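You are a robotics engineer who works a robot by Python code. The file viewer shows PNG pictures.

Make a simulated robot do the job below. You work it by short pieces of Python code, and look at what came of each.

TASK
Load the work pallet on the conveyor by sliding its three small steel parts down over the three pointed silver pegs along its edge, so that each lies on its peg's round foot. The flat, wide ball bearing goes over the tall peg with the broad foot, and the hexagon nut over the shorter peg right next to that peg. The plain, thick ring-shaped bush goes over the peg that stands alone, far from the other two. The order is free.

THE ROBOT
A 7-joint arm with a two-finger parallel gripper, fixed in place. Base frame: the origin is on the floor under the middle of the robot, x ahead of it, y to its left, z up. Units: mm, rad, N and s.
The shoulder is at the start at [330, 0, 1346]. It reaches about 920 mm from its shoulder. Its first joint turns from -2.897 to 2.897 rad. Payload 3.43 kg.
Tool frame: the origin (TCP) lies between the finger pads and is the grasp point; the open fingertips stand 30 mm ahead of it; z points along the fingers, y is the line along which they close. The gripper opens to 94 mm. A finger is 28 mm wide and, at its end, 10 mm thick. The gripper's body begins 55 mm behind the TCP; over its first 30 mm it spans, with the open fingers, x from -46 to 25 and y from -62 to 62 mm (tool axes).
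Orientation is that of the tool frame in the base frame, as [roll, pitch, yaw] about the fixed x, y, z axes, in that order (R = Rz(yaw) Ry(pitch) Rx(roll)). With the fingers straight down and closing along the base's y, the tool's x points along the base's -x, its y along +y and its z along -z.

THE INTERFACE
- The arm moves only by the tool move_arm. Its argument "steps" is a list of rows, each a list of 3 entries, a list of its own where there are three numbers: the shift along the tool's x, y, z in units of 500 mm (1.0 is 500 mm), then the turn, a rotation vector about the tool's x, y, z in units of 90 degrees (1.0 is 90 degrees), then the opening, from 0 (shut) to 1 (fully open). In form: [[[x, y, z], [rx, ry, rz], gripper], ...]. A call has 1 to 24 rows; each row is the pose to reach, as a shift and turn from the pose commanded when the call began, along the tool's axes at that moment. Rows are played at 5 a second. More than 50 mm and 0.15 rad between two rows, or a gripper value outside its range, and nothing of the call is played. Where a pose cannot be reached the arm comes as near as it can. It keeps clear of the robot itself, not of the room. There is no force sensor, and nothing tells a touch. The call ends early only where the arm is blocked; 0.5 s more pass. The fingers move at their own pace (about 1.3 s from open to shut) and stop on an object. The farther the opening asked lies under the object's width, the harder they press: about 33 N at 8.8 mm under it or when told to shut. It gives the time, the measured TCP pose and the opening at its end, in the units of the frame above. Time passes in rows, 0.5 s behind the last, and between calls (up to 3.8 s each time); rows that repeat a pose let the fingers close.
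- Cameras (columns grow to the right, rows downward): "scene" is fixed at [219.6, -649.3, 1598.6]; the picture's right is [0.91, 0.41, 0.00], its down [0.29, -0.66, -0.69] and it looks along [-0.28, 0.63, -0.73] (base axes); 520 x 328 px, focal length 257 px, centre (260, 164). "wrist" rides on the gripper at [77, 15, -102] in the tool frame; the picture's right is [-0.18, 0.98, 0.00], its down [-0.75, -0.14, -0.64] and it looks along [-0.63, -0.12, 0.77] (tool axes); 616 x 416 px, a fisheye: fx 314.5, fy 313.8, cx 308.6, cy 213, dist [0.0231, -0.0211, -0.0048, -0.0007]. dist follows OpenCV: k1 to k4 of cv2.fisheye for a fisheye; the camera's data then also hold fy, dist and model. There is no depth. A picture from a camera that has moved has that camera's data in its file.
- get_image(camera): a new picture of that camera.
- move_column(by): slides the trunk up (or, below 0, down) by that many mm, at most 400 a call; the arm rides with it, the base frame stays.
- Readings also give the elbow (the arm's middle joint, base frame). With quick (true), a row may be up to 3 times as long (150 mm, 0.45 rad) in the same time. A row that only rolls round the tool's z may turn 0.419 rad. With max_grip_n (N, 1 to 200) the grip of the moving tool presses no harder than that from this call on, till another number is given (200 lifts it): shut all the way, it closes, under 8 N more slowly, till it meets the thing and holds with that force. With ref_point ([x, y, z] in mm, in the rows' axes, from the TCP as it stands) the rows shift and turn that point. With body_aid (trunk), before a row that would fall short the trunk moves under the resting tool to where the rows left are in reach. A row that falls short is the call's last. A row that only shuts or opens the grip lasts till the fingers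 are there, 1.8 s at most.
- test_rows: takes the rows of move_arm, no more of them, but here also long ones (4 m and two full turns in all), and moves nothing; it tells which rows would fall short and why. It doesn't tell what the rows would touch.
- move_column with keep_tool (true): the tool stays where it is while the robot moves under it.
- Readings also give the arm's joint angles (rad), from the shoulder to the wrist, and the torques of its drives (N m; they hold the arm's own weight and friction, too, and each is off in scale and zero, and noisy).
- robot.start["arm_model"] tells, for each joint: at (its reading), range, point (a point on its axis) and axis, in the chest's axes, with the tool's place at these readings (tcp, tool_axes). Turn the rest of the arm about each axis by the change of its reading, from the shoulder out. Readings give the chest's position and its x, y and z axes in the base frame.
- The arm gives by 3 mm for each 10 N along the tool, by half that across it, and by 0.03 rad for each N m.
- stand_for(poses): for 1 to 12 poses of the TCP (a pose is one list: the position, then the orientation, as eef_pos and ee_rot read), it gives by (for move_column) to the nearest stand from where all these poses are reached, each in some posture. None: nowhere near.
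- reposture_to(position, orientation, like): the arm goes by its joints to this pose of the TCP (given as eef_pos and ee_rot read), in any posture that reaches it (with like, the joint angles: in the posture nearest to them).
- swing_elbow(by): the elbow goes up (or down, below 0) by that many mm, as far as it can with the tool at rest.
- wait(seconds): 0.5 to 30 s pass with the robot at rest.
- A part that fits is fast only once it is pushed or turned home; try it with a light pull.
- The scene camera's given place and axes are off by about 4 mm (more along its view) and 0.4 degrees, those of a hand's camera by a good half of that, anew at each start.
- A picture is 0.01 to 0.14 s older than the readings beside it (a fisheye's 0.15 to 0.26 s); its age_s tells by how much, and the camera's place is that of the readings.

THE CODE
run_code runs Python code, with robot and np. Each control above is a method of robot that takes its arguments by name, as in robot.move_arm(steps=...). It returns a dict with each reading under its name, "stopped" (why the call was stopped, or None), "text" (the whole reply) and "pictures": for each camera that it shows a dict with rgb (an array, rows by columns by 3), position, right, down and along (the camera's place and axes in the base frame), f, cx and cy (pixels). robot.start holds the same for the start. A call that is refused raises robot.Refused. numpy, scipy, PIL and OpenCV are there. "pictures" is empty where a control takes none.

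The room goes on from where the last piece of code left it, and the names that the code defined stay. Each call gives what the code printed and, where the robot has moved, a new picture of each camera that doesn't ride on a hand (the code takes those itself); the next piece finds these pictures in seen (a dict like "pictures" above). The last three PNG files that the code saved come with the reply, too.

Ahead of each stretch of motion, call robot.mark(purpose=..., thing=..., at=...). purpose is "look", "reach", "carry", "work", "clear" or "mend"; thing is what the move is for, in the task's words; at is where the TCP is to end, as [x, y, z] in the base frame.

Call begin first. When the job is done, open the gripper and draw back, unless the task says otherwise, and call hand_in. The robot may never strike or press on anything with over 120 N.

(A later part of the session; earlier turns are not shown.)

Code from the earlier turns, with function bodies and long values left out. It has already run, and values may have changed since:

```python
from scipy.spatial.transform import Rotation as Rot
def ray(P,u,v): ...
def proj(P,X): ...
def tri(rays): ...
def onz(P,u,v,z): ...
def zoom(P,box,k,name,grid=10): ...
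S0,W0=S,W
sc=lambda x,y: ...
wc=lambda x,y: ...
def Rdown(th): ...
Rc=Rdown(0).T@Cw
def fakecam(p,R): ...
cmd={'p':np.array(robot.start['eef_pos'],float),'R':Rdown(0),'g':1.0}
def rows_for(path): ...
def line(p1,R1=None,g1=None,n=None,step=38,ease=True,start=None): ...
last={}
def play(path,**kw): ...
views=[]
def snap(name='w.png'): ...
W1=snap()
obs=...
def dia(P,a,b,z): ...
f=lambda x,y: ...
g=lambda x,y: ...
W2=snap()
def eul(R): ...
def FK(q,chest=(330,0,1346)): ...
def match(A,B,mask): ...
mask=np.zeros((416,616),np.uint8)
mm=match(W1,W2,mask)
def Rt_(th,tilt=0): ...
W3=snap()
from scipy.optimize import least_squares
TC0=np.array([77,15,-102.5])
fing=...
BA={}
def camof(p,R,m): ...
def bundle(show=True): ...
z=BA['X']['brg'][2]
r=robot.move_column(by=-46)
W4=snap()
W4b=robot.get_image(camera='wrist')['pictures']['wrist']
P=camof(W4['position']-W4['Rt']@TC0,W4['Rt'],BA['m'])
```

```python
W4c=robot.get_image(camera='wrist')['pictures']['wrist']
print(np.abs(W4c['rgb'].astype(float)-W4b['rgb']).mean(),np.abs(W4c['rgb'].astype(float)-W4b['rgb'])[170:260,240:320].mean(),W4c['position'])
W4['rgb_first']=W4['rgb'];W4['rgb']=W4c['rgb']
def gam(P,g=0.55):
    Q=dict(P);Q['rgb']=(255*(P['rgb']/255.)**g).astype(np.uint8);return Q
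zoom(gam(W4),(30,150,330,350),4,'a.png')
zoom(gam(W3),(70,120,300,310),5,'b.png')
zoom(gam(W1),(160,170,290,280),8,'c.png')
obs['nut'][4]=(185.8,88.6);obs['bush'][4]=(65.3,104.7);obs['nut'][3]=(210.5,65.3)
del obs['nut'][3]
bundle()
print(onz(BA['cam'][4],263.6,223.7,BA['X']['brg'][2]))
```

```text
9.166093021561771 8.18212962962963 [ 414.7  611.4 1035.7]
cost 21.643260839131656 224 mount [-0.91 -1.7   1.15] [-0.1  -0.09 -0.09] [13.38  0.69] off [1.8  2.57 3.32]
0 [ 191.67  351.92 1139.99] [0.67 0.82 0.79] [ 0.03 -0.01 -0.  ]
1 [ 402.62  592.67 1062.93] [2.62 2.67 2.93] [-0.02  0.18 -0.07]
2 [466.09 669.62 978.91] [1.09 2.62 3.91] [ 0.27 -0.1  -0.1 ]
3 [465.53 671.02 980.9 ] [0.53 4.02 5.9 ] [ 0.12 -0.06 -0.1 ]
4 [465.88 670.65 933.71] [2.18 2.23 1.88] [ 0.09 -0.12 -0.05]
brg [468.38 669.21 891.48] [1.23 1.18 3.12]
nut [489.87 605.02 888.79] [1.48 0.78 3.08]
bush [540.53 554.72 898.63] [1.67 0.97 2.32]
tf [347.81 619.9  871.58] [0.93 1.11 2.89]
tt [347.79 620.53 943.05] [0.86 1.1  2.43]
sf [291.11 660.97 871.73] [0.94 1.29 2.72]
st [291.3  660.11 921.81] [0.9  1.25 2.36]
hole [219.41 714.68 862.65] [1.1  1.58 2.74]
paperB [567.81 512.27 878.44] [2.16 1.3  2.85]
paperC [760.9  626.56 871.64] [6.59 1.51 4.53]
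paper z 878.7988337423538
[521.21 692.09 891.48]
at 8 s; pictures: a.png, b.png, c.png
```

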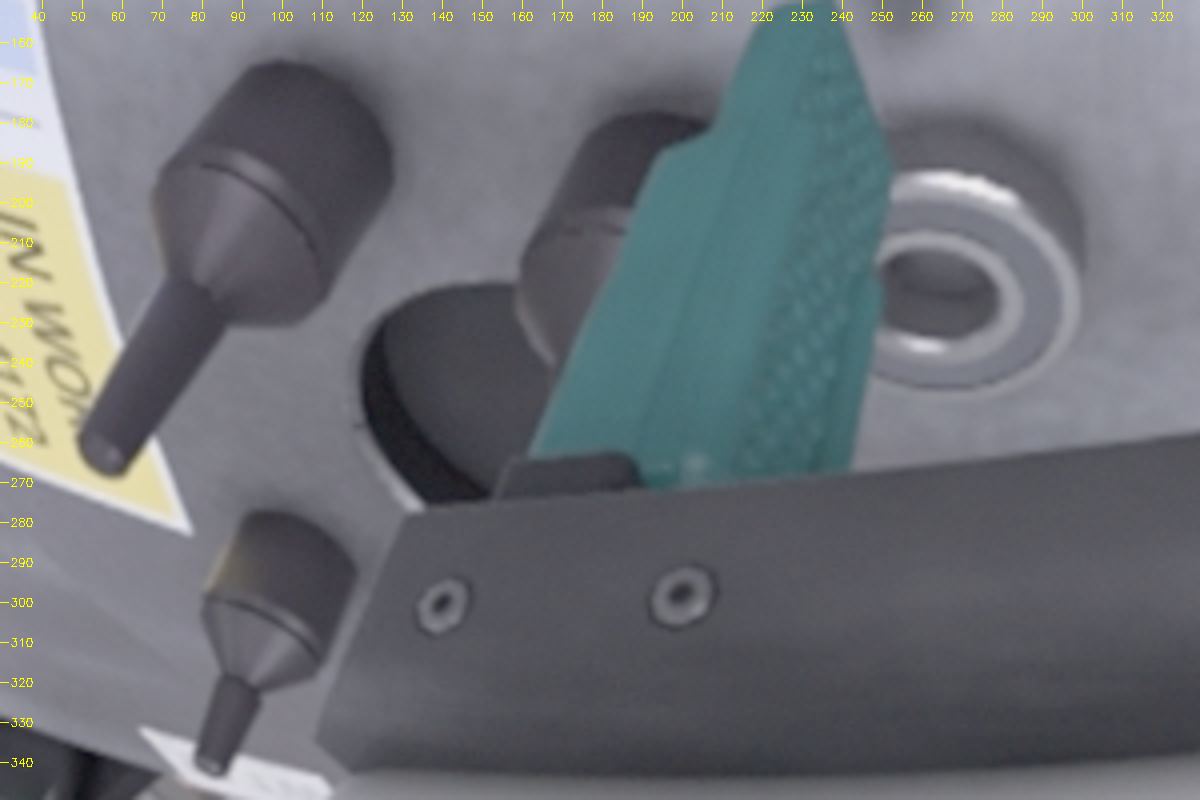

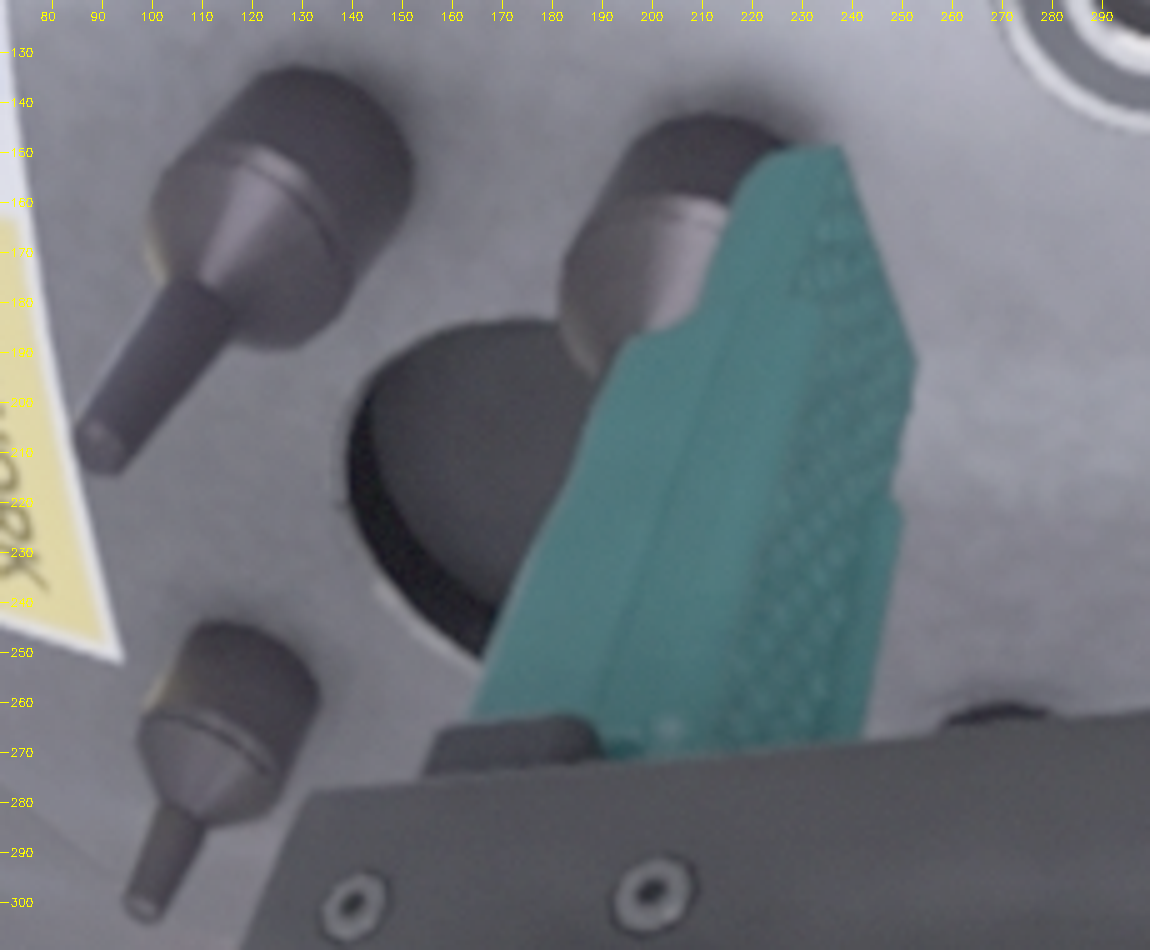

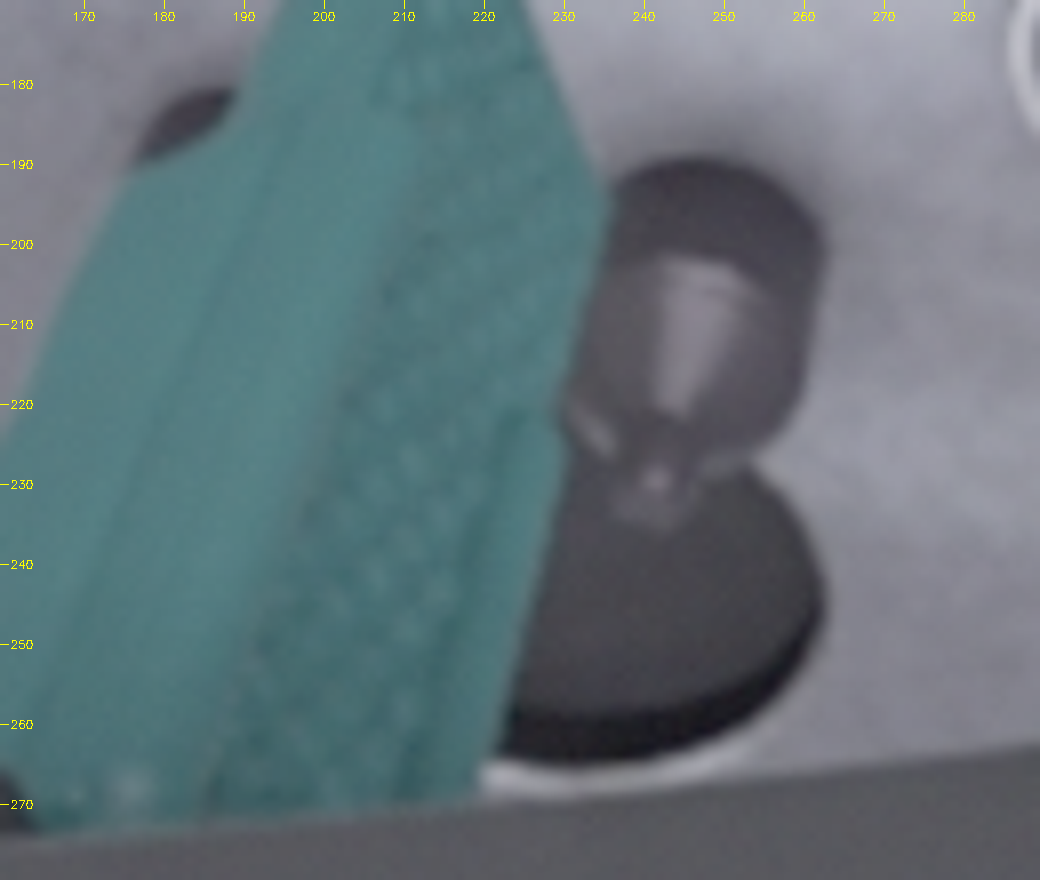

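```python
C=BA['cam']
print('B tip',tri([ray(C[3],89.5,209.5),ray(C[4],55.5,262.5)]))
print('D tip',tri([ray(C[3],98.5,300.5),ray(C[4],82.5,340.5)]))
def fitcirc(P,uvs,z):
    X=np.array([onz(P,u,v,z)[:2] for u,v in uvs]);A=np.c_[2*X,np.ones(len(X))];s=np.linalg.lstsq(A,(X**2).sum(1),rcond=None)[0]
    return s[:2],np.sqrt(s[2]+s[0]**2+s[1]**2)
print('A base v1',fitcirc(C[1],[(236.5,192.7),(240,190.3),(246,189),(252,190.2),(258,193.5),(261.5,197.5),(263,202)],878.5))
print('A base v3',fitcirc(C[3],[(196.5,150.5),(201,145.3),(206,143),(212,142.2),(219,143.5),(227,148.5)],878.5))
print('B base v3',fitcirc(C[3],[(119,137),(124,133.7),(130,132.8),(137,134.5),(144,139),(150,146),(152.3,154),(151,161)],878.5))
print('B base v4',fitcirc(C[4],[(90,169),(95,165.5),(100,164.5),(108,166),(117,172),(124,180),(127.5,190),(126,198)],878.5))
for z in (930,940,950,955,960):print(z,onz(C[1],241,231,z))
print('C front',onz(C[3],271,260,878.5))
```

```text
B tip (array([595.67, 602.2 , 948.27]), [0.0, 0.0])
D tip (array([723.94, 653.51, 941.27]), [0.15, 0.15])
A base v1 (array([549.8 , 656.94]), np.float64(17.65844547924085))
A base v3 (array([547.27, 654.67]), np.float64(15.172797429422465))
B base v3 (array([591.92, 601.85]), np.float64(17.23226426584744))
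B base v4 (array([591.48, 601.8 ]), np.float64(16.94963060866639))
930 [548.69 656.2  930.  ]
940 [540.36 650.97 940.  ]
950 [532.02 645.74 950.  ]
955 [527.86 643.12 955.  ]
960 [523.69 640.5  960.  ]
C front [594.18 764.62 878.5 ]
at 8 s; pictures: none, as the robot has not moved
```

```python
print('cup base',fitcirc(C[2],[(512,48),(531,42),(495,66),(486,92),(488,112),(497,130)],862.5))
zoom(gam(W2),(470,20,616,330),4,'a.png')
cmd['p']=BA['T'][4][0]-BA['off']
def Rlean(th,lean,head):
    h=np.radians(head);ax=np.array([np.sin(h),-np.cos(h),0])   # tool z leans toward heading
    return Rot.from_rotvec(ax*np.radians(lean)).as_matrix()@Rdown(th)
Rg=Rlean(-70,8,110);print(Rg)
tip=np.array([521.2,692.1,883.]);pg=tip-30*Rg[:,2];print(pg)
ss=lambda t:(lambda x:3*x*x-2*x**3)(float(np.clip(t,0,1)))
p0=cmd['p'].copy();p1=np.r_[pg[:2],988]-BA['off'];n=20;path=[]
for i in range(1,n+1):
    t=i/n;a=ss((t-.15)/.85);b=0.8*t+0.2*ss(t)
    p=p0+(p1-p0)*[a,a,ss(t/.4)]
    path.append((p,Rlean(60-130*b,8*ss((t-.1)/.85),110),.68))
print(max(np.linalg.norm(Rot.from_matrix(path[i][1].T@path[i+1][1]).as_rotvec()) for i in range(n-1)))
print(robot.test_rows(steps=rows_for(path))['text'])
```

```text
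cup base (array([313.35, 770.8 ]), np.float64(44.55817428793689))
[[-0.34  0.94 -0.05]
 [ 0.93  0.34  0.13]
 [ 0.14  0.   -0.99]]
[522.63 688.18 912.71]
0.12528263356491373
every row is in reach
at 8 s; pictures: scene, a.png
```

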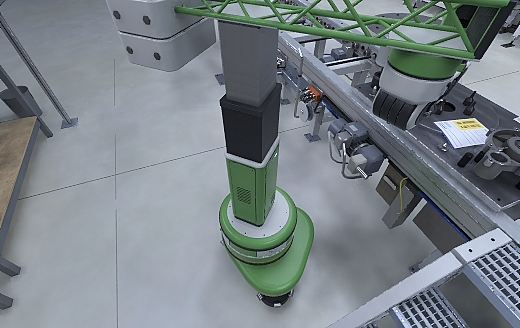

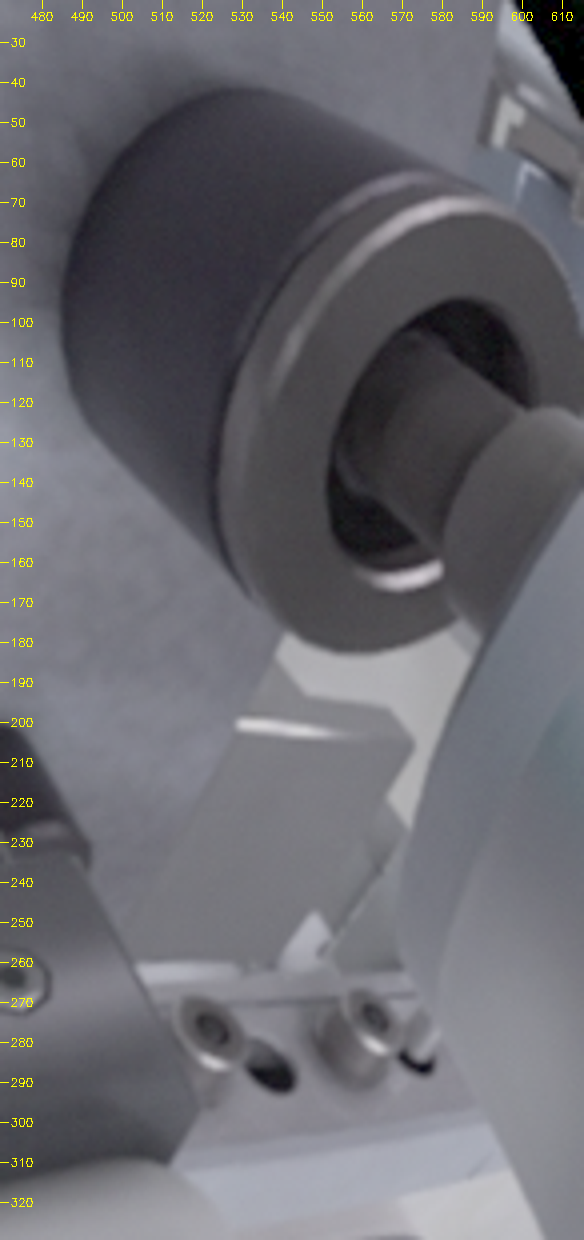

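```python
for k,uv in [(2,(570,260)),(2,(578,215)),(2,(592,322)),(1,(492,197)),(1,(572,170)),(1,(600,205))]:
    o,d=ray(C[k],*uv);q=np.array([313,771])-o[:2];dd=d[:2]/np.linalg.norm(d[:2]);print('shaft r',abs(dd[0]*q[1]-dd[1]*q[0]),'z',o[2]+d[2]/np.linalg.norm(d[:2])*(q@dd))
robot.mark(purpose='reach',thing='ball bearing',at=[float(x) for x in pg])
play(path)
W5=snap()
P=camof(W5['position']-W5['Rt']@TC0,W5['Rt'],BA['m'])
print('brg',proj(P,[521.2,692.1,891.5]),'nut',proj(P,BA['X']['nut']),'bush',proj(P,BA['X']['bush']))
zoom(W5,(240,60,380,180),8,'a.png')
```

```text
shaft r 62.33252745110045 z 996.1424806301259
shaft r 42.20304752614339 z 973.6118794290668
shaft r 67.84107413705443 z 1035.9029721941204
shaft r 9.443395766165935 z 947.6055256027025
shaft r 65.3724335470645 z 997.8759184244717
shaft r 63.25405000038768 z 1040.0246528105745
t: 13.6
eef_pos: [521.7, 688.2, 988.5]
ee_rot: [3.141, -0.138, 1.924]
opening: 63.5
joint angles: [-1.021, 1.414, -1.061, 0.393, -2.026, 1.494, -0.56]
joint torques: [-1.19, 26.78, 4.26, 4.26, 1.13, -0.22, -0.01]
elbow: [494.8, 332.0, 1193.6]
joints allow a turn about the tool's z of: [3.491, -2.443]
trunk travel left (down, up): [-427.0, 183.0]
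chest position: [329.5, -0.3, 1232.8]
chest axes: [[1.0, 0.0, -0.0002], [0.0, 1.0, -0.0002], [0.0002, 0.0002, 1.0]]
stopped None cmd [520.83 685.6  984.68]
view 5 campos [ 515.   751.5 1098.8] tc [  76.49   15.4  -100.64] rot err(deg) [-0.01 -0.01  0.03]
brg [[312.1  123.62]] nut [[255.09 220.5 ]] bush [[306.29 282.  ]]
at 14 s; pictures: scene, w.png, a.png
```

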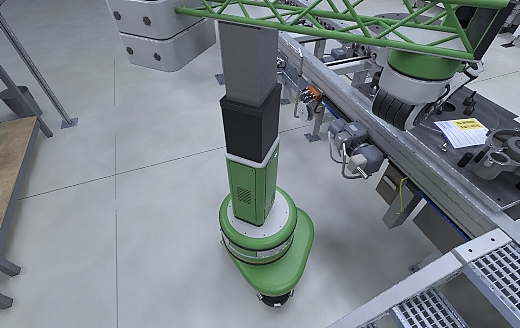

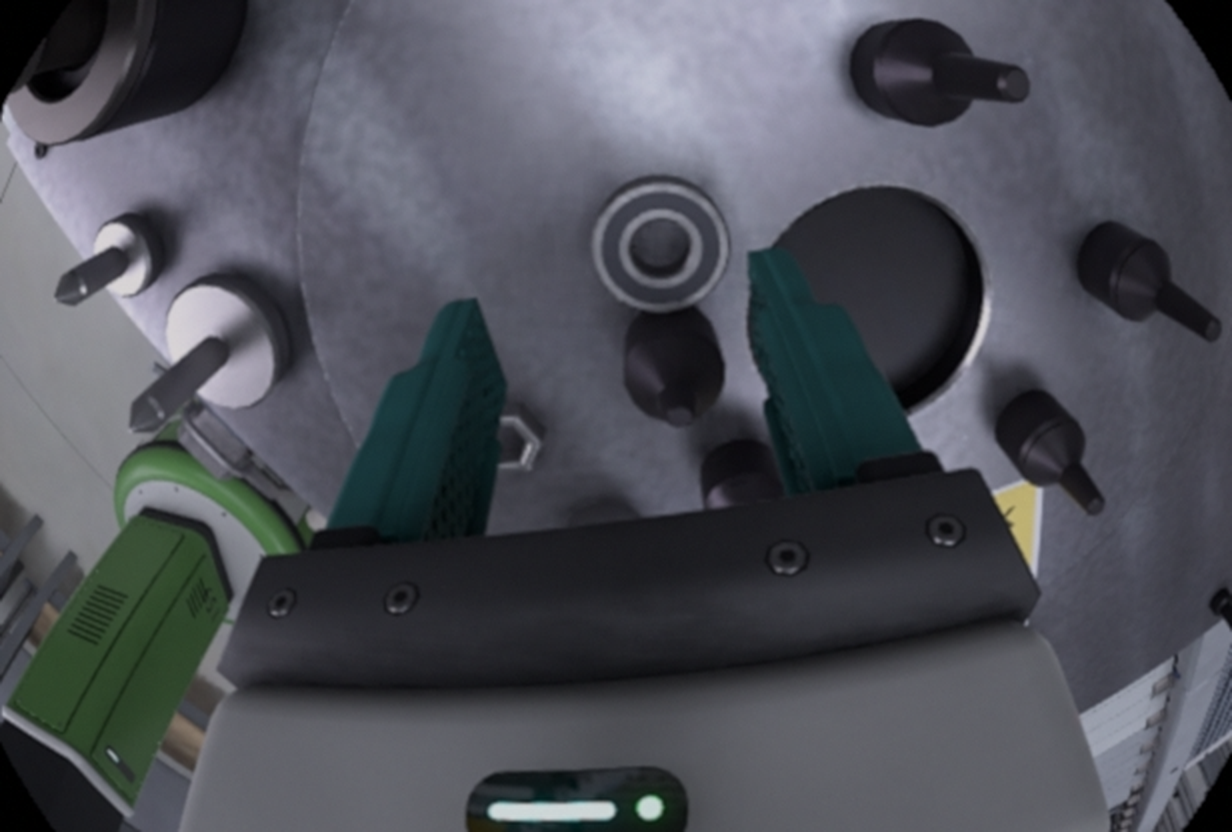

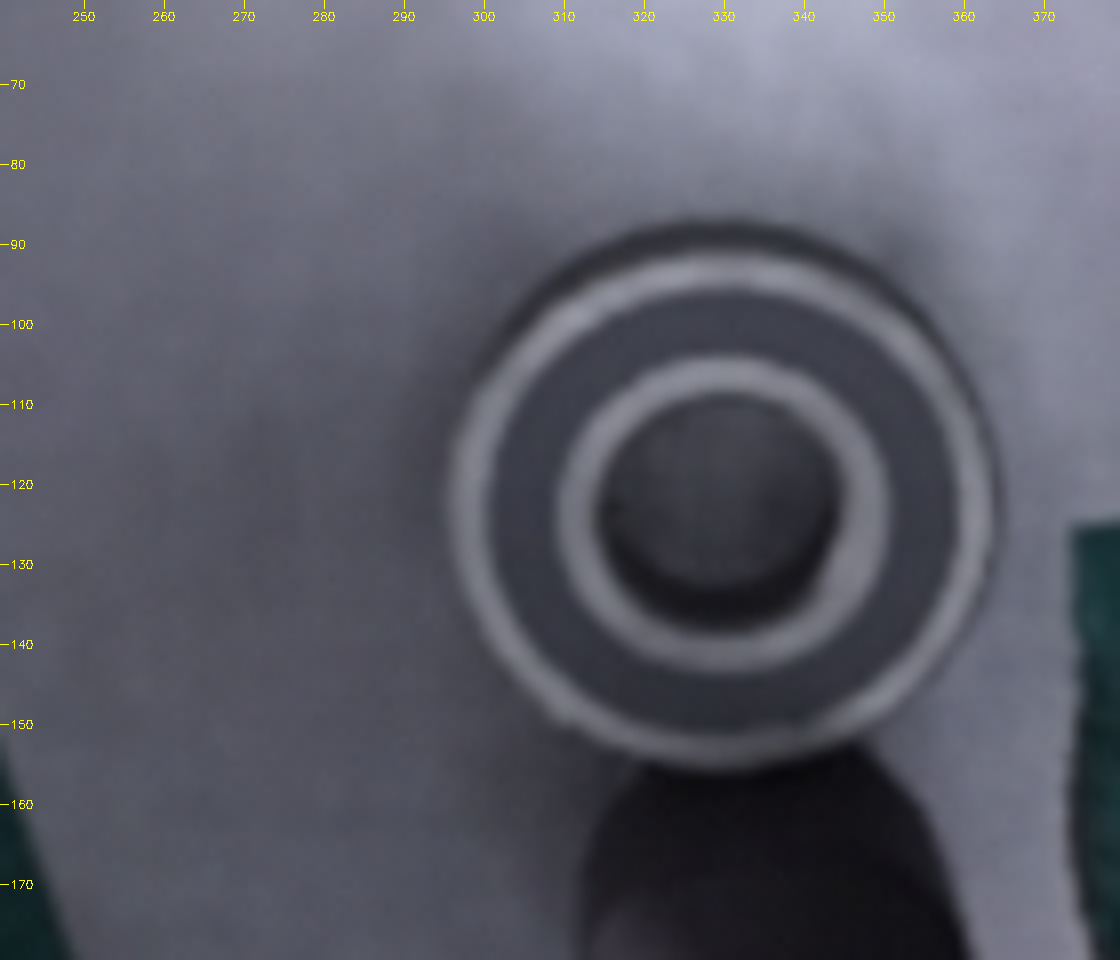

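```python
W5b=robot.get_image(camera='wrist')['pictures']['wrist']
W5['rgb_first']=W5['rgb'];W5['rgb']=W5b['rgb']
zoom(W5,(280,75,380,225),6,'a.png')
zoom(W5,(10,60,160,230),6,'b.png')
print(onz(P,329.7,123.4,891.5))
print('A tip',tri([ray(P,340,206),ray(C[1],241,231)]))
```

```text
[532.77 694.37 891.5 ]
A tip (array([546.1 , 655.18, 932.25]), [0.64, 0.64])
at 14 s; pictures: a.png, b.png
```

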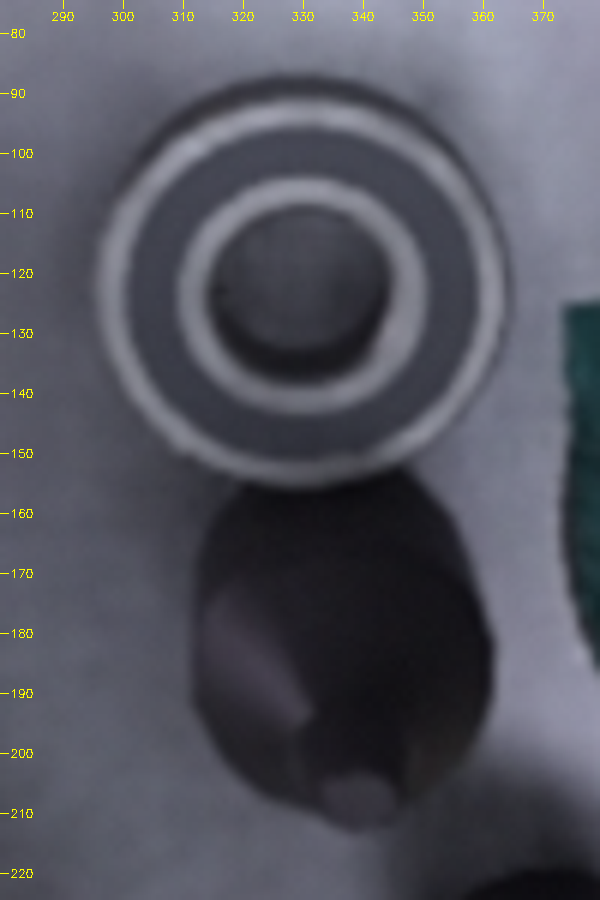

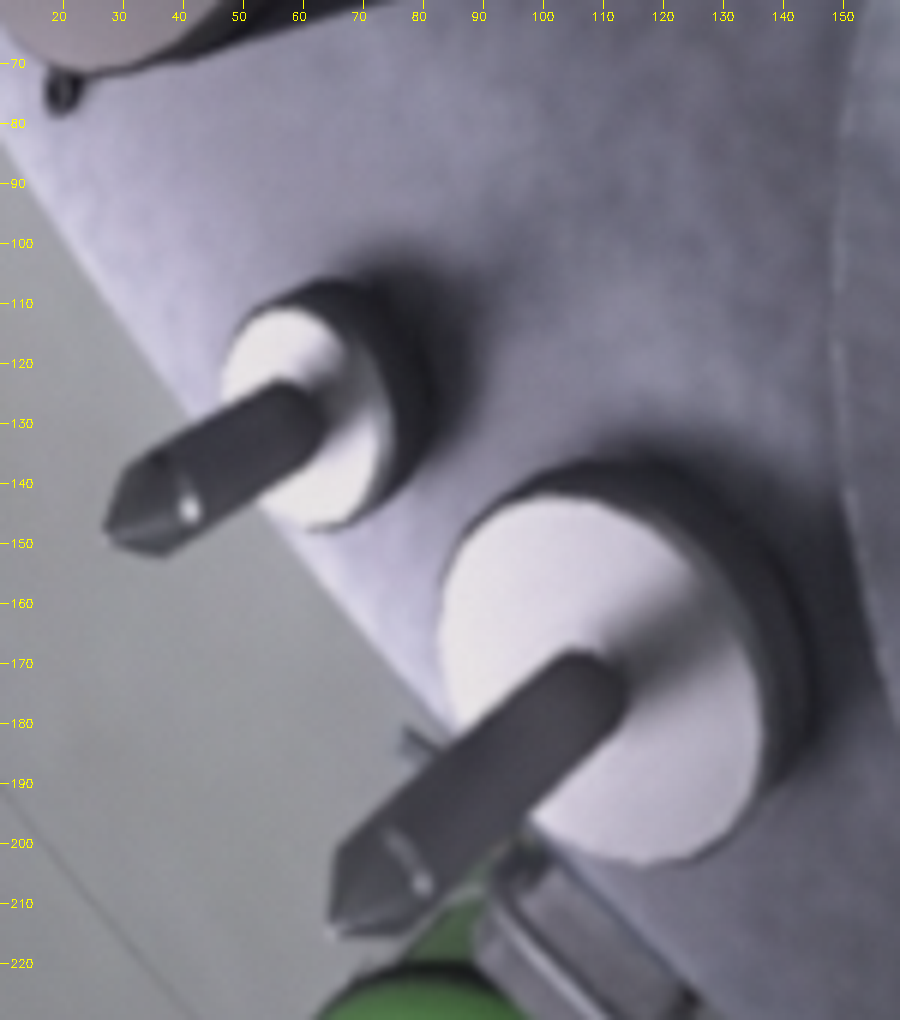

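```python
obs['st'][5]=(27.5,147.3);obs['tt'][5]=(65.4,214.0);obs['hole'][5]=(19.8,74.6)
W5['usecmd']=True
robot.mark(purpose='reach',thing='ball bearing',at=[534.5,689.5,913])
r=robot.move_column(by=-52);print(r['text']);last.clear();last.update(r)
cmd['p']=cmd['p']+[0,0,-52]
W6=snap()
P=camof(W6['position']-W6['Rt']@TC0,W6['Rt'],BA['m'])
print('brg',proj(P,[532.8,694.4,891.5]))
zoom(W6,(270,110,410,240),8,'a.png')
```

```text
t: 14.8
eef_pos: [522.7, 687.9, 935.8]
ee_rot: [-3.14, -0.136, 1.921]
opening: 63.5
joint angles: [-1.023, 1.419, -1.082, 0.384, -2.007, 1.489, -0.564]
joint torques: [-0.72, 25.76, 4.46, 4.12, 1.15, -0.28, 0.05]
elbow: [495.5, 334.3, 1145.0]
trunk travel left (down, up): [-375.0, 235.0]
chest position: [330.6, 1.5, 1179.8]
chest axes: [[1.0, 0.0, -0.0002], [0.0, 1.0, -0.0002], [0.0002, 0.0002, 1.0]]
view 6 campos [ 515.9  752.2 1047.6] tc [  77.42   15.63 -102.18] rot err(deg) [-0.14 -0.09 -0.05]
brg [[331.36 150.15]]
at 15 s; pictures: scene, w.png, a.png
```

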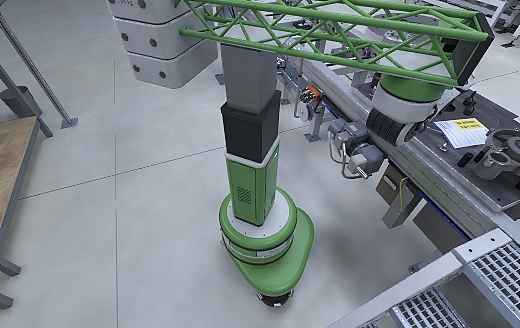

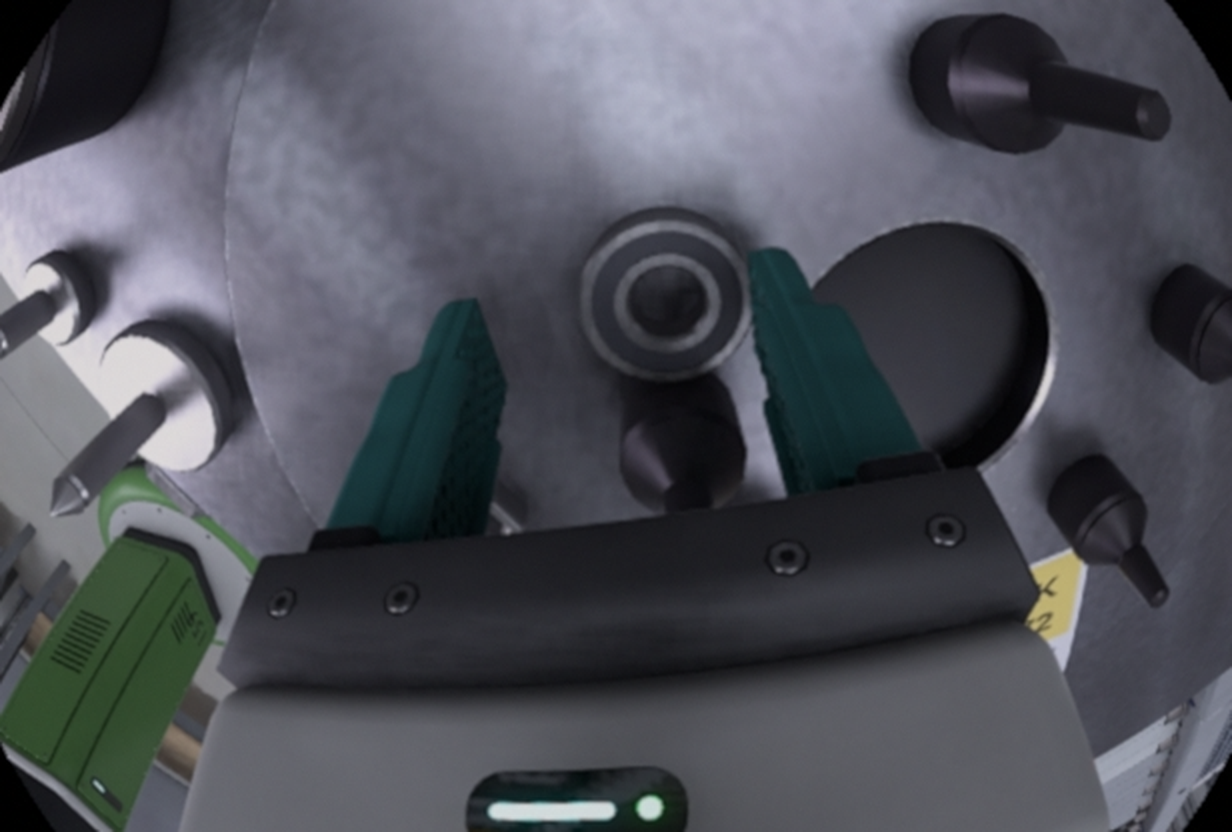

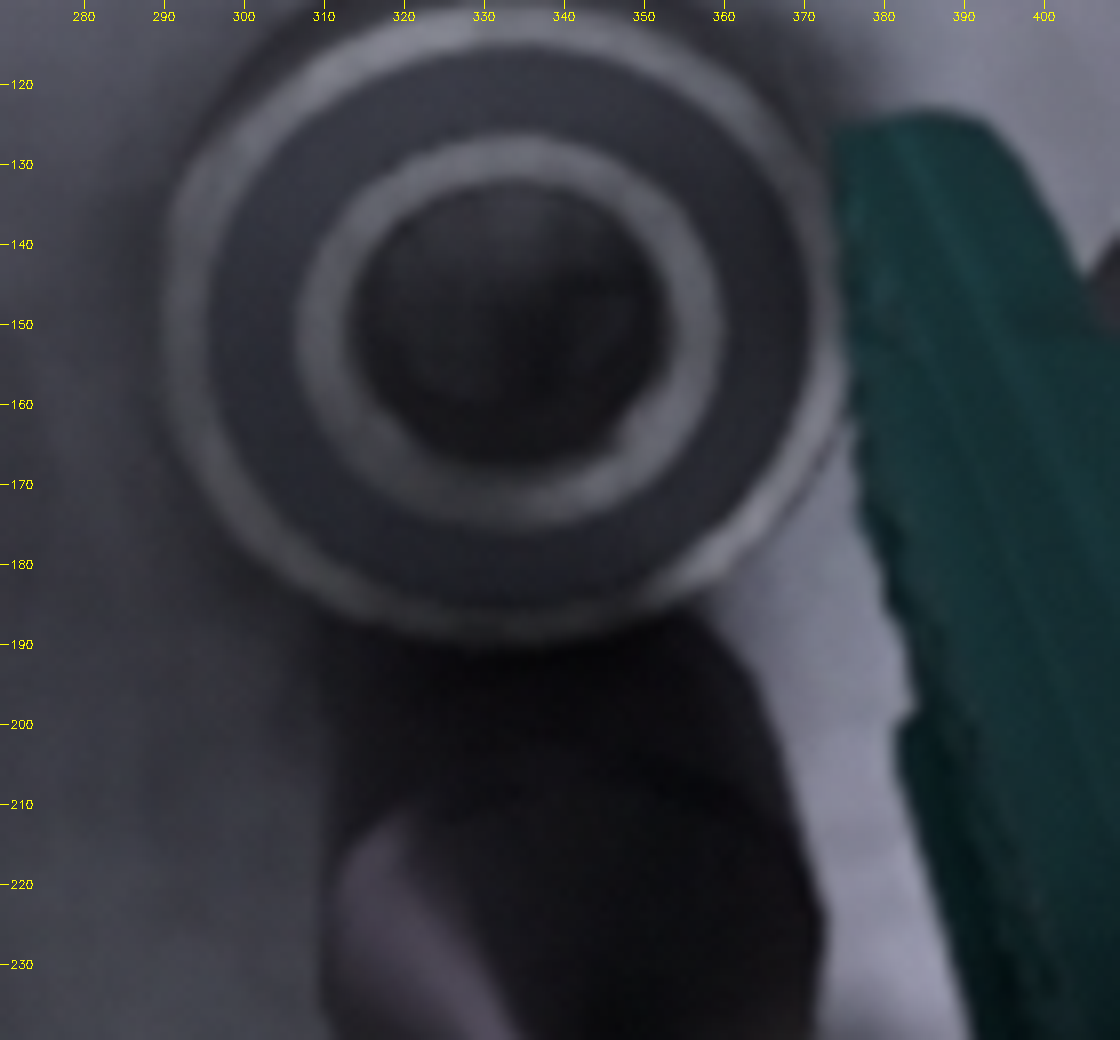

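```python
obs['brg2']={5:(329.7,123.5),6:(333.2,151.0)}
obs['tt'][6]=(25.8,256.6)
obs['pC']={5:(506,40.8),6:(575.3,56.3)}
obs['pD']={3:(98.5,300.5),4:(82.5,340.5),5:(547.3,252.8),6:(579.3,298.8)}
W6['usecmd']=True
bundle()
zoom(gam(W6,.8),(0,110,130,280),6,'a.png')
C=BA['cam']
for k,a,b in[(2,(274.3,117),(336.7,116.2)),(5,(300.4,123.5),(359.2,123.5)),(6,(295.4,151),(371.2,150.5))]:
    print(k,dia(C[k],a,b,891))
```

```text
cost 24.63111615488655 272 mount [-0.56 -1.7   0.85] [-0.12 -0.15 -0.07] [13.42  0.89] off [1.69 2.61 3.11]
0 [ 191.67  351.86 1139.92] [0.67 0.76 0.72] [ 0.03 -0.01 -0.01]
1 [ 402.71  592.64 1062.88] [2.71 2.64 2.88] [-0.02  0.19 -0.06]
2 [466.08 669.5  979.02] [1.08 2.5  4.02] [ 0.27 -0.1  -0.1 ]
3 [465.6  671.01 980.57] [0.6  4.01 5.57] [ 0.12 -0.05 -0.1 ]
4 [465.83 670.56 934.15] [2.12 2.14 2.33] [ 0.1  -0.13 -0.06]
5 [522.31 688.11 987.27] [1.47 2.51 2.59] [-0.01 -0.03  0.01]
6 [522.47 688.52 935.86] [1.64 2.92 3.18] [-0.15 -0.08 -0.03]
brg [468.04 668.73 892.65] [0.92 0.91 2.33]
nut [489.49 604.77 889.85] [1.34 0.59 2.83]
bush [539.91 554.6  899.73] [1.53 0.76 2.05]
tf [347.78 619.74 872.38] [0.81 0.9  1.97]
tt [347.79 620.09 944.  ] [0.71 0.62 0.97]
sf [291.15 660.82 872.46] [0.87 1.06 1.79]
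st [291.25 660.59 921.53] [0.84 0.71 1.05]
hole [219.57 713.95 864.26] [1.03 0.91 1.16]
paperB [567.28 512.21 879.27] [2.05 1.09 2.7 ]
paperC [759.87 626.17 872.7 ] [6.47 1.3  4.37]
brg2 [532.94 694.75 893.56] [0.85 1.8  5.31]
pC [602.24 774.48 955.31] [1.69 0.86 2.11]
pD [715.98 652.06 944.72] [1.61 0.77 1.03]
paper z 879.7444261791521
2 40.13458723288249
5 39.89366866860751
6 40.230144739325034
at 15 s; pictures: a.png
```

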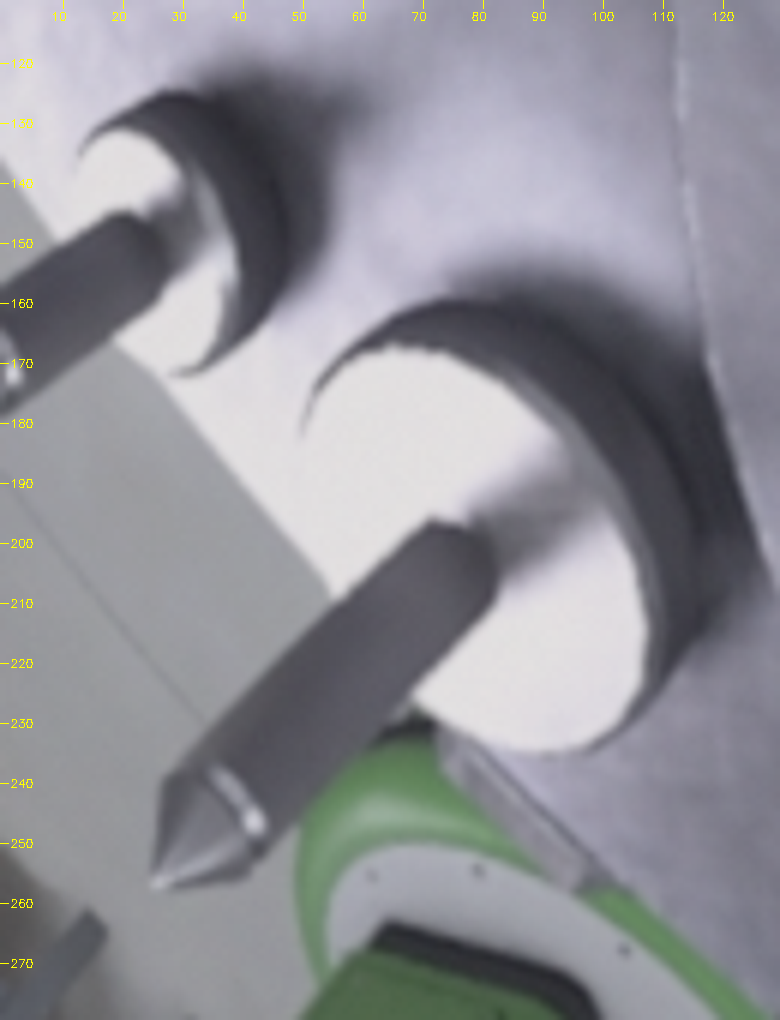

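```python
Rg=Rlean(-70,10,110);tip=np.array([532.9,694.7,884.0]);pg=tip-30*Rg[:,2]
p0=cmd['p'].copy();d=pg-BA['T'][6][0];print(d)
path=[(p0+d*[a,a,b],Rlean(-70,8+2*a,110),.68) for a,b in[(.4,.1),(.85,.3),(1,.6),(1,.88),(1,1)]]
t=robot.test_rows(steps=rows_for(path))['text'];print(t)
if t.startswith('every'):
    play(path);W7=snap()
    P=camof(W7['position']-W7['Rt']@TC0,W7['Rt'],BA['m']);print('brg',proj(P,[532.9,694.7,892]))
    zoom(gam(W7,.7),(220,100,420,260),6,'a.png')
```

```text
[ 12.21   1.28 -22.32]
every row is in reach
t: 15.9
eef_pos: [535.1, 689.0, 914.5]
ee_rot: [-3.138, -0.175, 1.922]
opening: 63.4
joint angles: [-1.002, 1.386, -1.073, 0.377, -1.998, 1.426, -0.599]
joint torques: [-0.37, 23.08, 2.85, 3.41, 1.02, -0.31, -0.05]
elbow: [501.4, 330.5, 1132.3]
joints allow a turn about the tool's z of: [3.491, -2.269]
trunk travel left (down, up): [-375.0, 235.0]
chest position: [330.5, 1.2, 1179.9]
chest axes: [[1.0, -0.0001, 0.0], [0.0001, 1.0, 0.0], [0.0, 0.0, 1.0]]
stopped None cmd [533.05 686.88 910.36]
view 7 campos [ 528.3  748.8 1029.7] tc [  77.99   13.71 -103.06] rot err(deg) [ 0.13  0.19 -0.09]
brg [[311.62 165.08]]
at 16 s; pictures: scene, w.png, a.png
```

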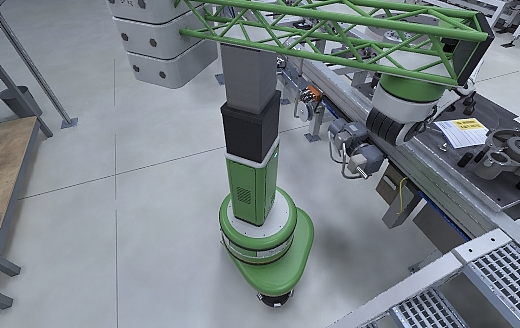

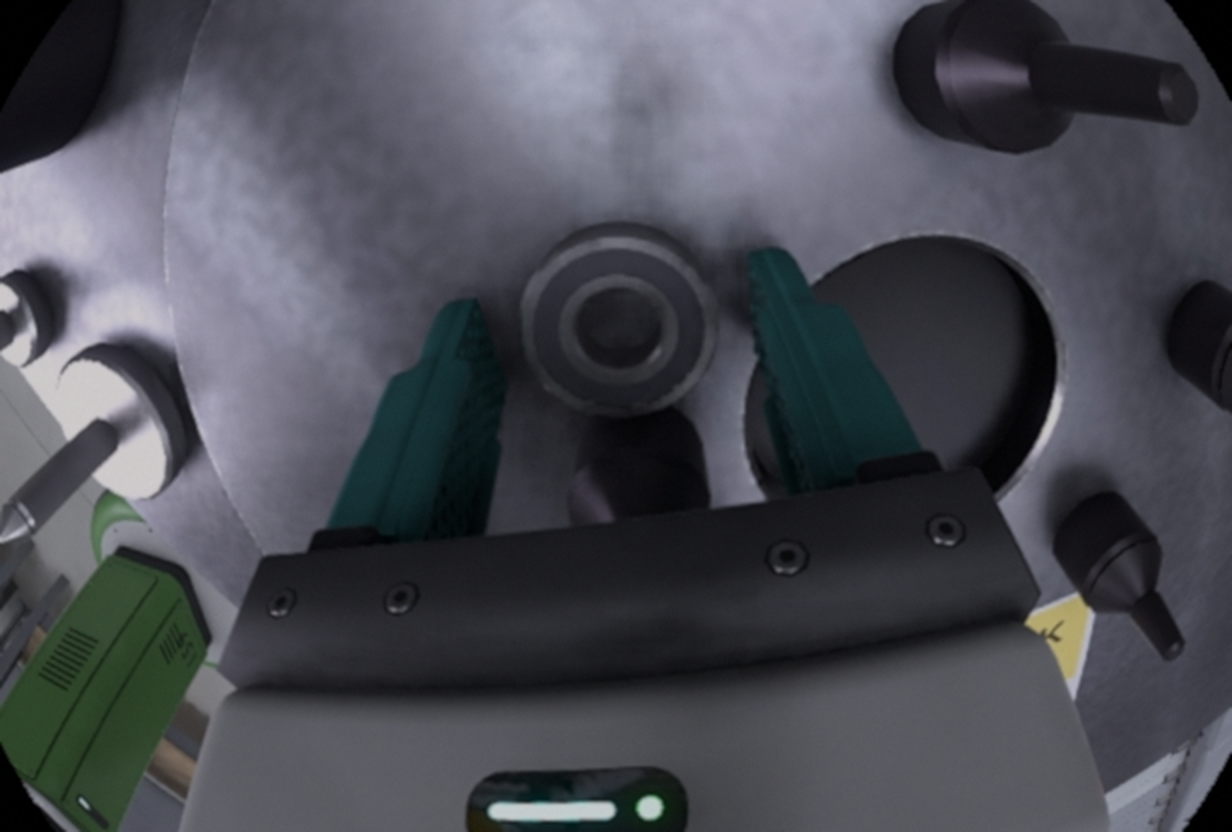

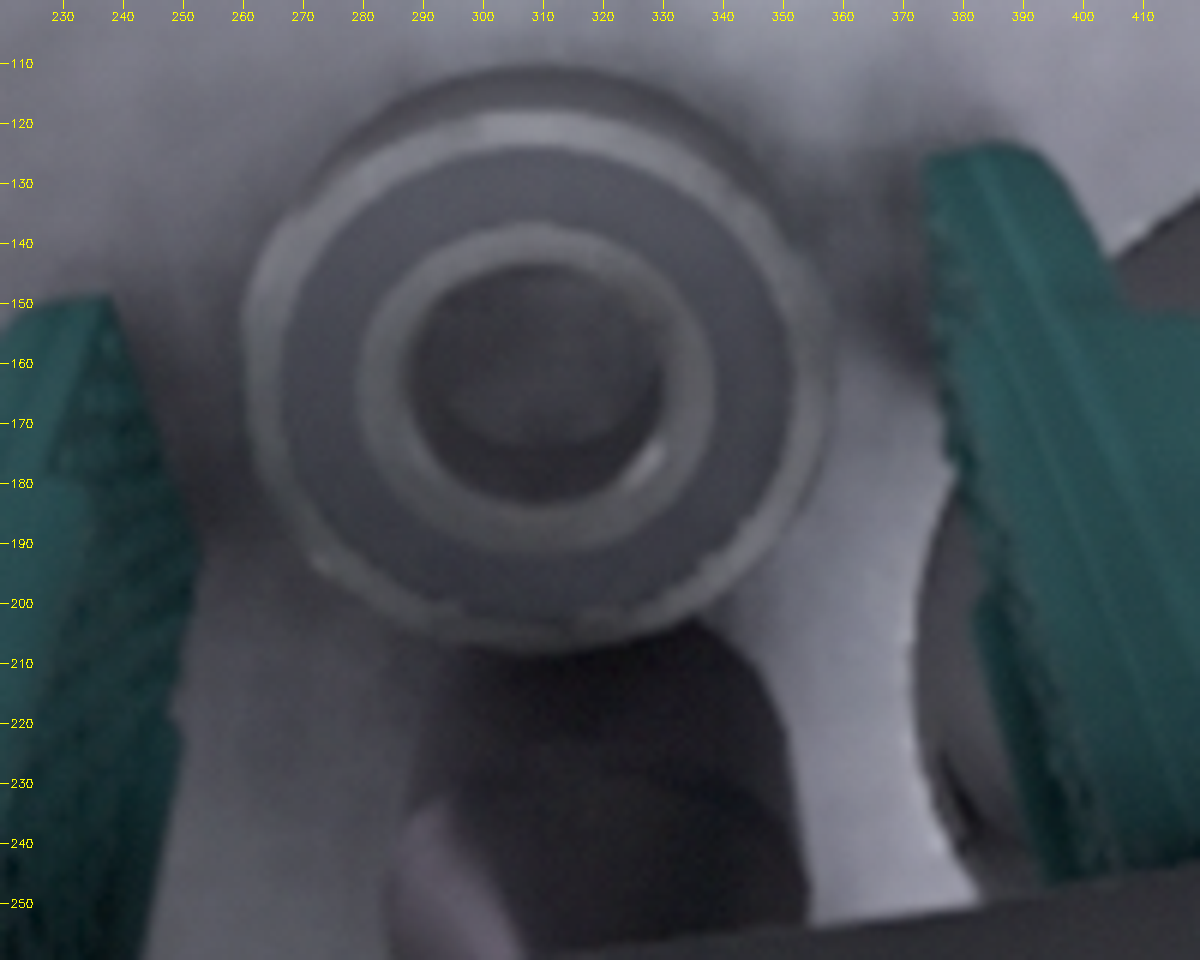

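```python
obs['brg2'][7]=(308.8,164.4);obs['pC'][7]=(588.3,46.8);obs['pD'][7]=(585.5,324.5);W7['usecmd']=True
bundle(False)
print(BA['T'][7][0],BA['X']['brg2'],BA['X']['brg'])
def ringpos(P,a,b,D,c):
    o,d1=ray(P,*a);_,d2=ray(P,*b);ang=np.arccos(d1@d2);dist=D/2/np.tan(ang/2);return o+ray(P,*c)[1]*dist
for k,a,b,c in[(2,(274.3,117),(336.7,116.2),(305.7,116.6)),(5,(300.4,123.5),(359.2,123.5),(329.7,123.5)),(6,(295.4,151),(371.2,150.5),(333.2,151)),(7,(266.3,164.4),(351.7,163.5),(308.8,164.4))]:
    print(k,ringpos(BA['cam'][k],a,b,39.9,c))
p,R=BA['T'][7];print('tip',p+30*R[:,2])
```

```text
[534.82 689.21 915.4 ] [532.84 694.79 892.94] [467.85 668.68 892.73]
2 [467.97 668.83 892.39]
5 [532.95 694.08 890.88]
6 [533.04 694.4  892.31]
7 [532.77 694.68 892.38]
tip [532.97 694.16 885.87]
at 16 s; pictures: none, as the robot has not moved
```

```python
p=cmd['p']+[0,0.3,-1.5]
play([(p,cmd['R'],.68),(p,cmd['R'],0)])
W8=snap()
zoom(gam(W8,.7),(220,100,420,260),6,'a.png')
zoom(gam(W1,.8),(420,100,616,416),3,'b.png')
```

```text
t: 17.3
eef_pos: [534.4, 689.5, 915.2]
ee_rot: [3.141, -0.176, 1.925]
opening: 46.4
joint angles: [-1.011, 1.389, -1.073, 0.36, -1.998, 1.422, -0.607]
joint torques: [-0.87, 20.46, 3.08, 3.84, 0.65, -0.49, 0.11]
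elbow: [496.4, 328.0, 1129.9]
joints allow a turn about the tool's z of: [3.491, -2.269]
trunk travel left (down, up): [-375.0, 235.0]
chest position: [330.5, 1.1, 1179.9]
chest axes: [[1.0, -0.0001, 0.0], [0.0001, 1.0, 0.0001], [0.0, -0.0001, 1.0]]
stopped None cmd [533.05 687.18 908.86]
view 8 campos [ 529.6  749.  1028. ] tc [  76.2    15.9  -101.13] rot err(deg) [-0.04  0.05  0.17]
at 17 s; pictures: scene, w.png, a.png, b.png
```

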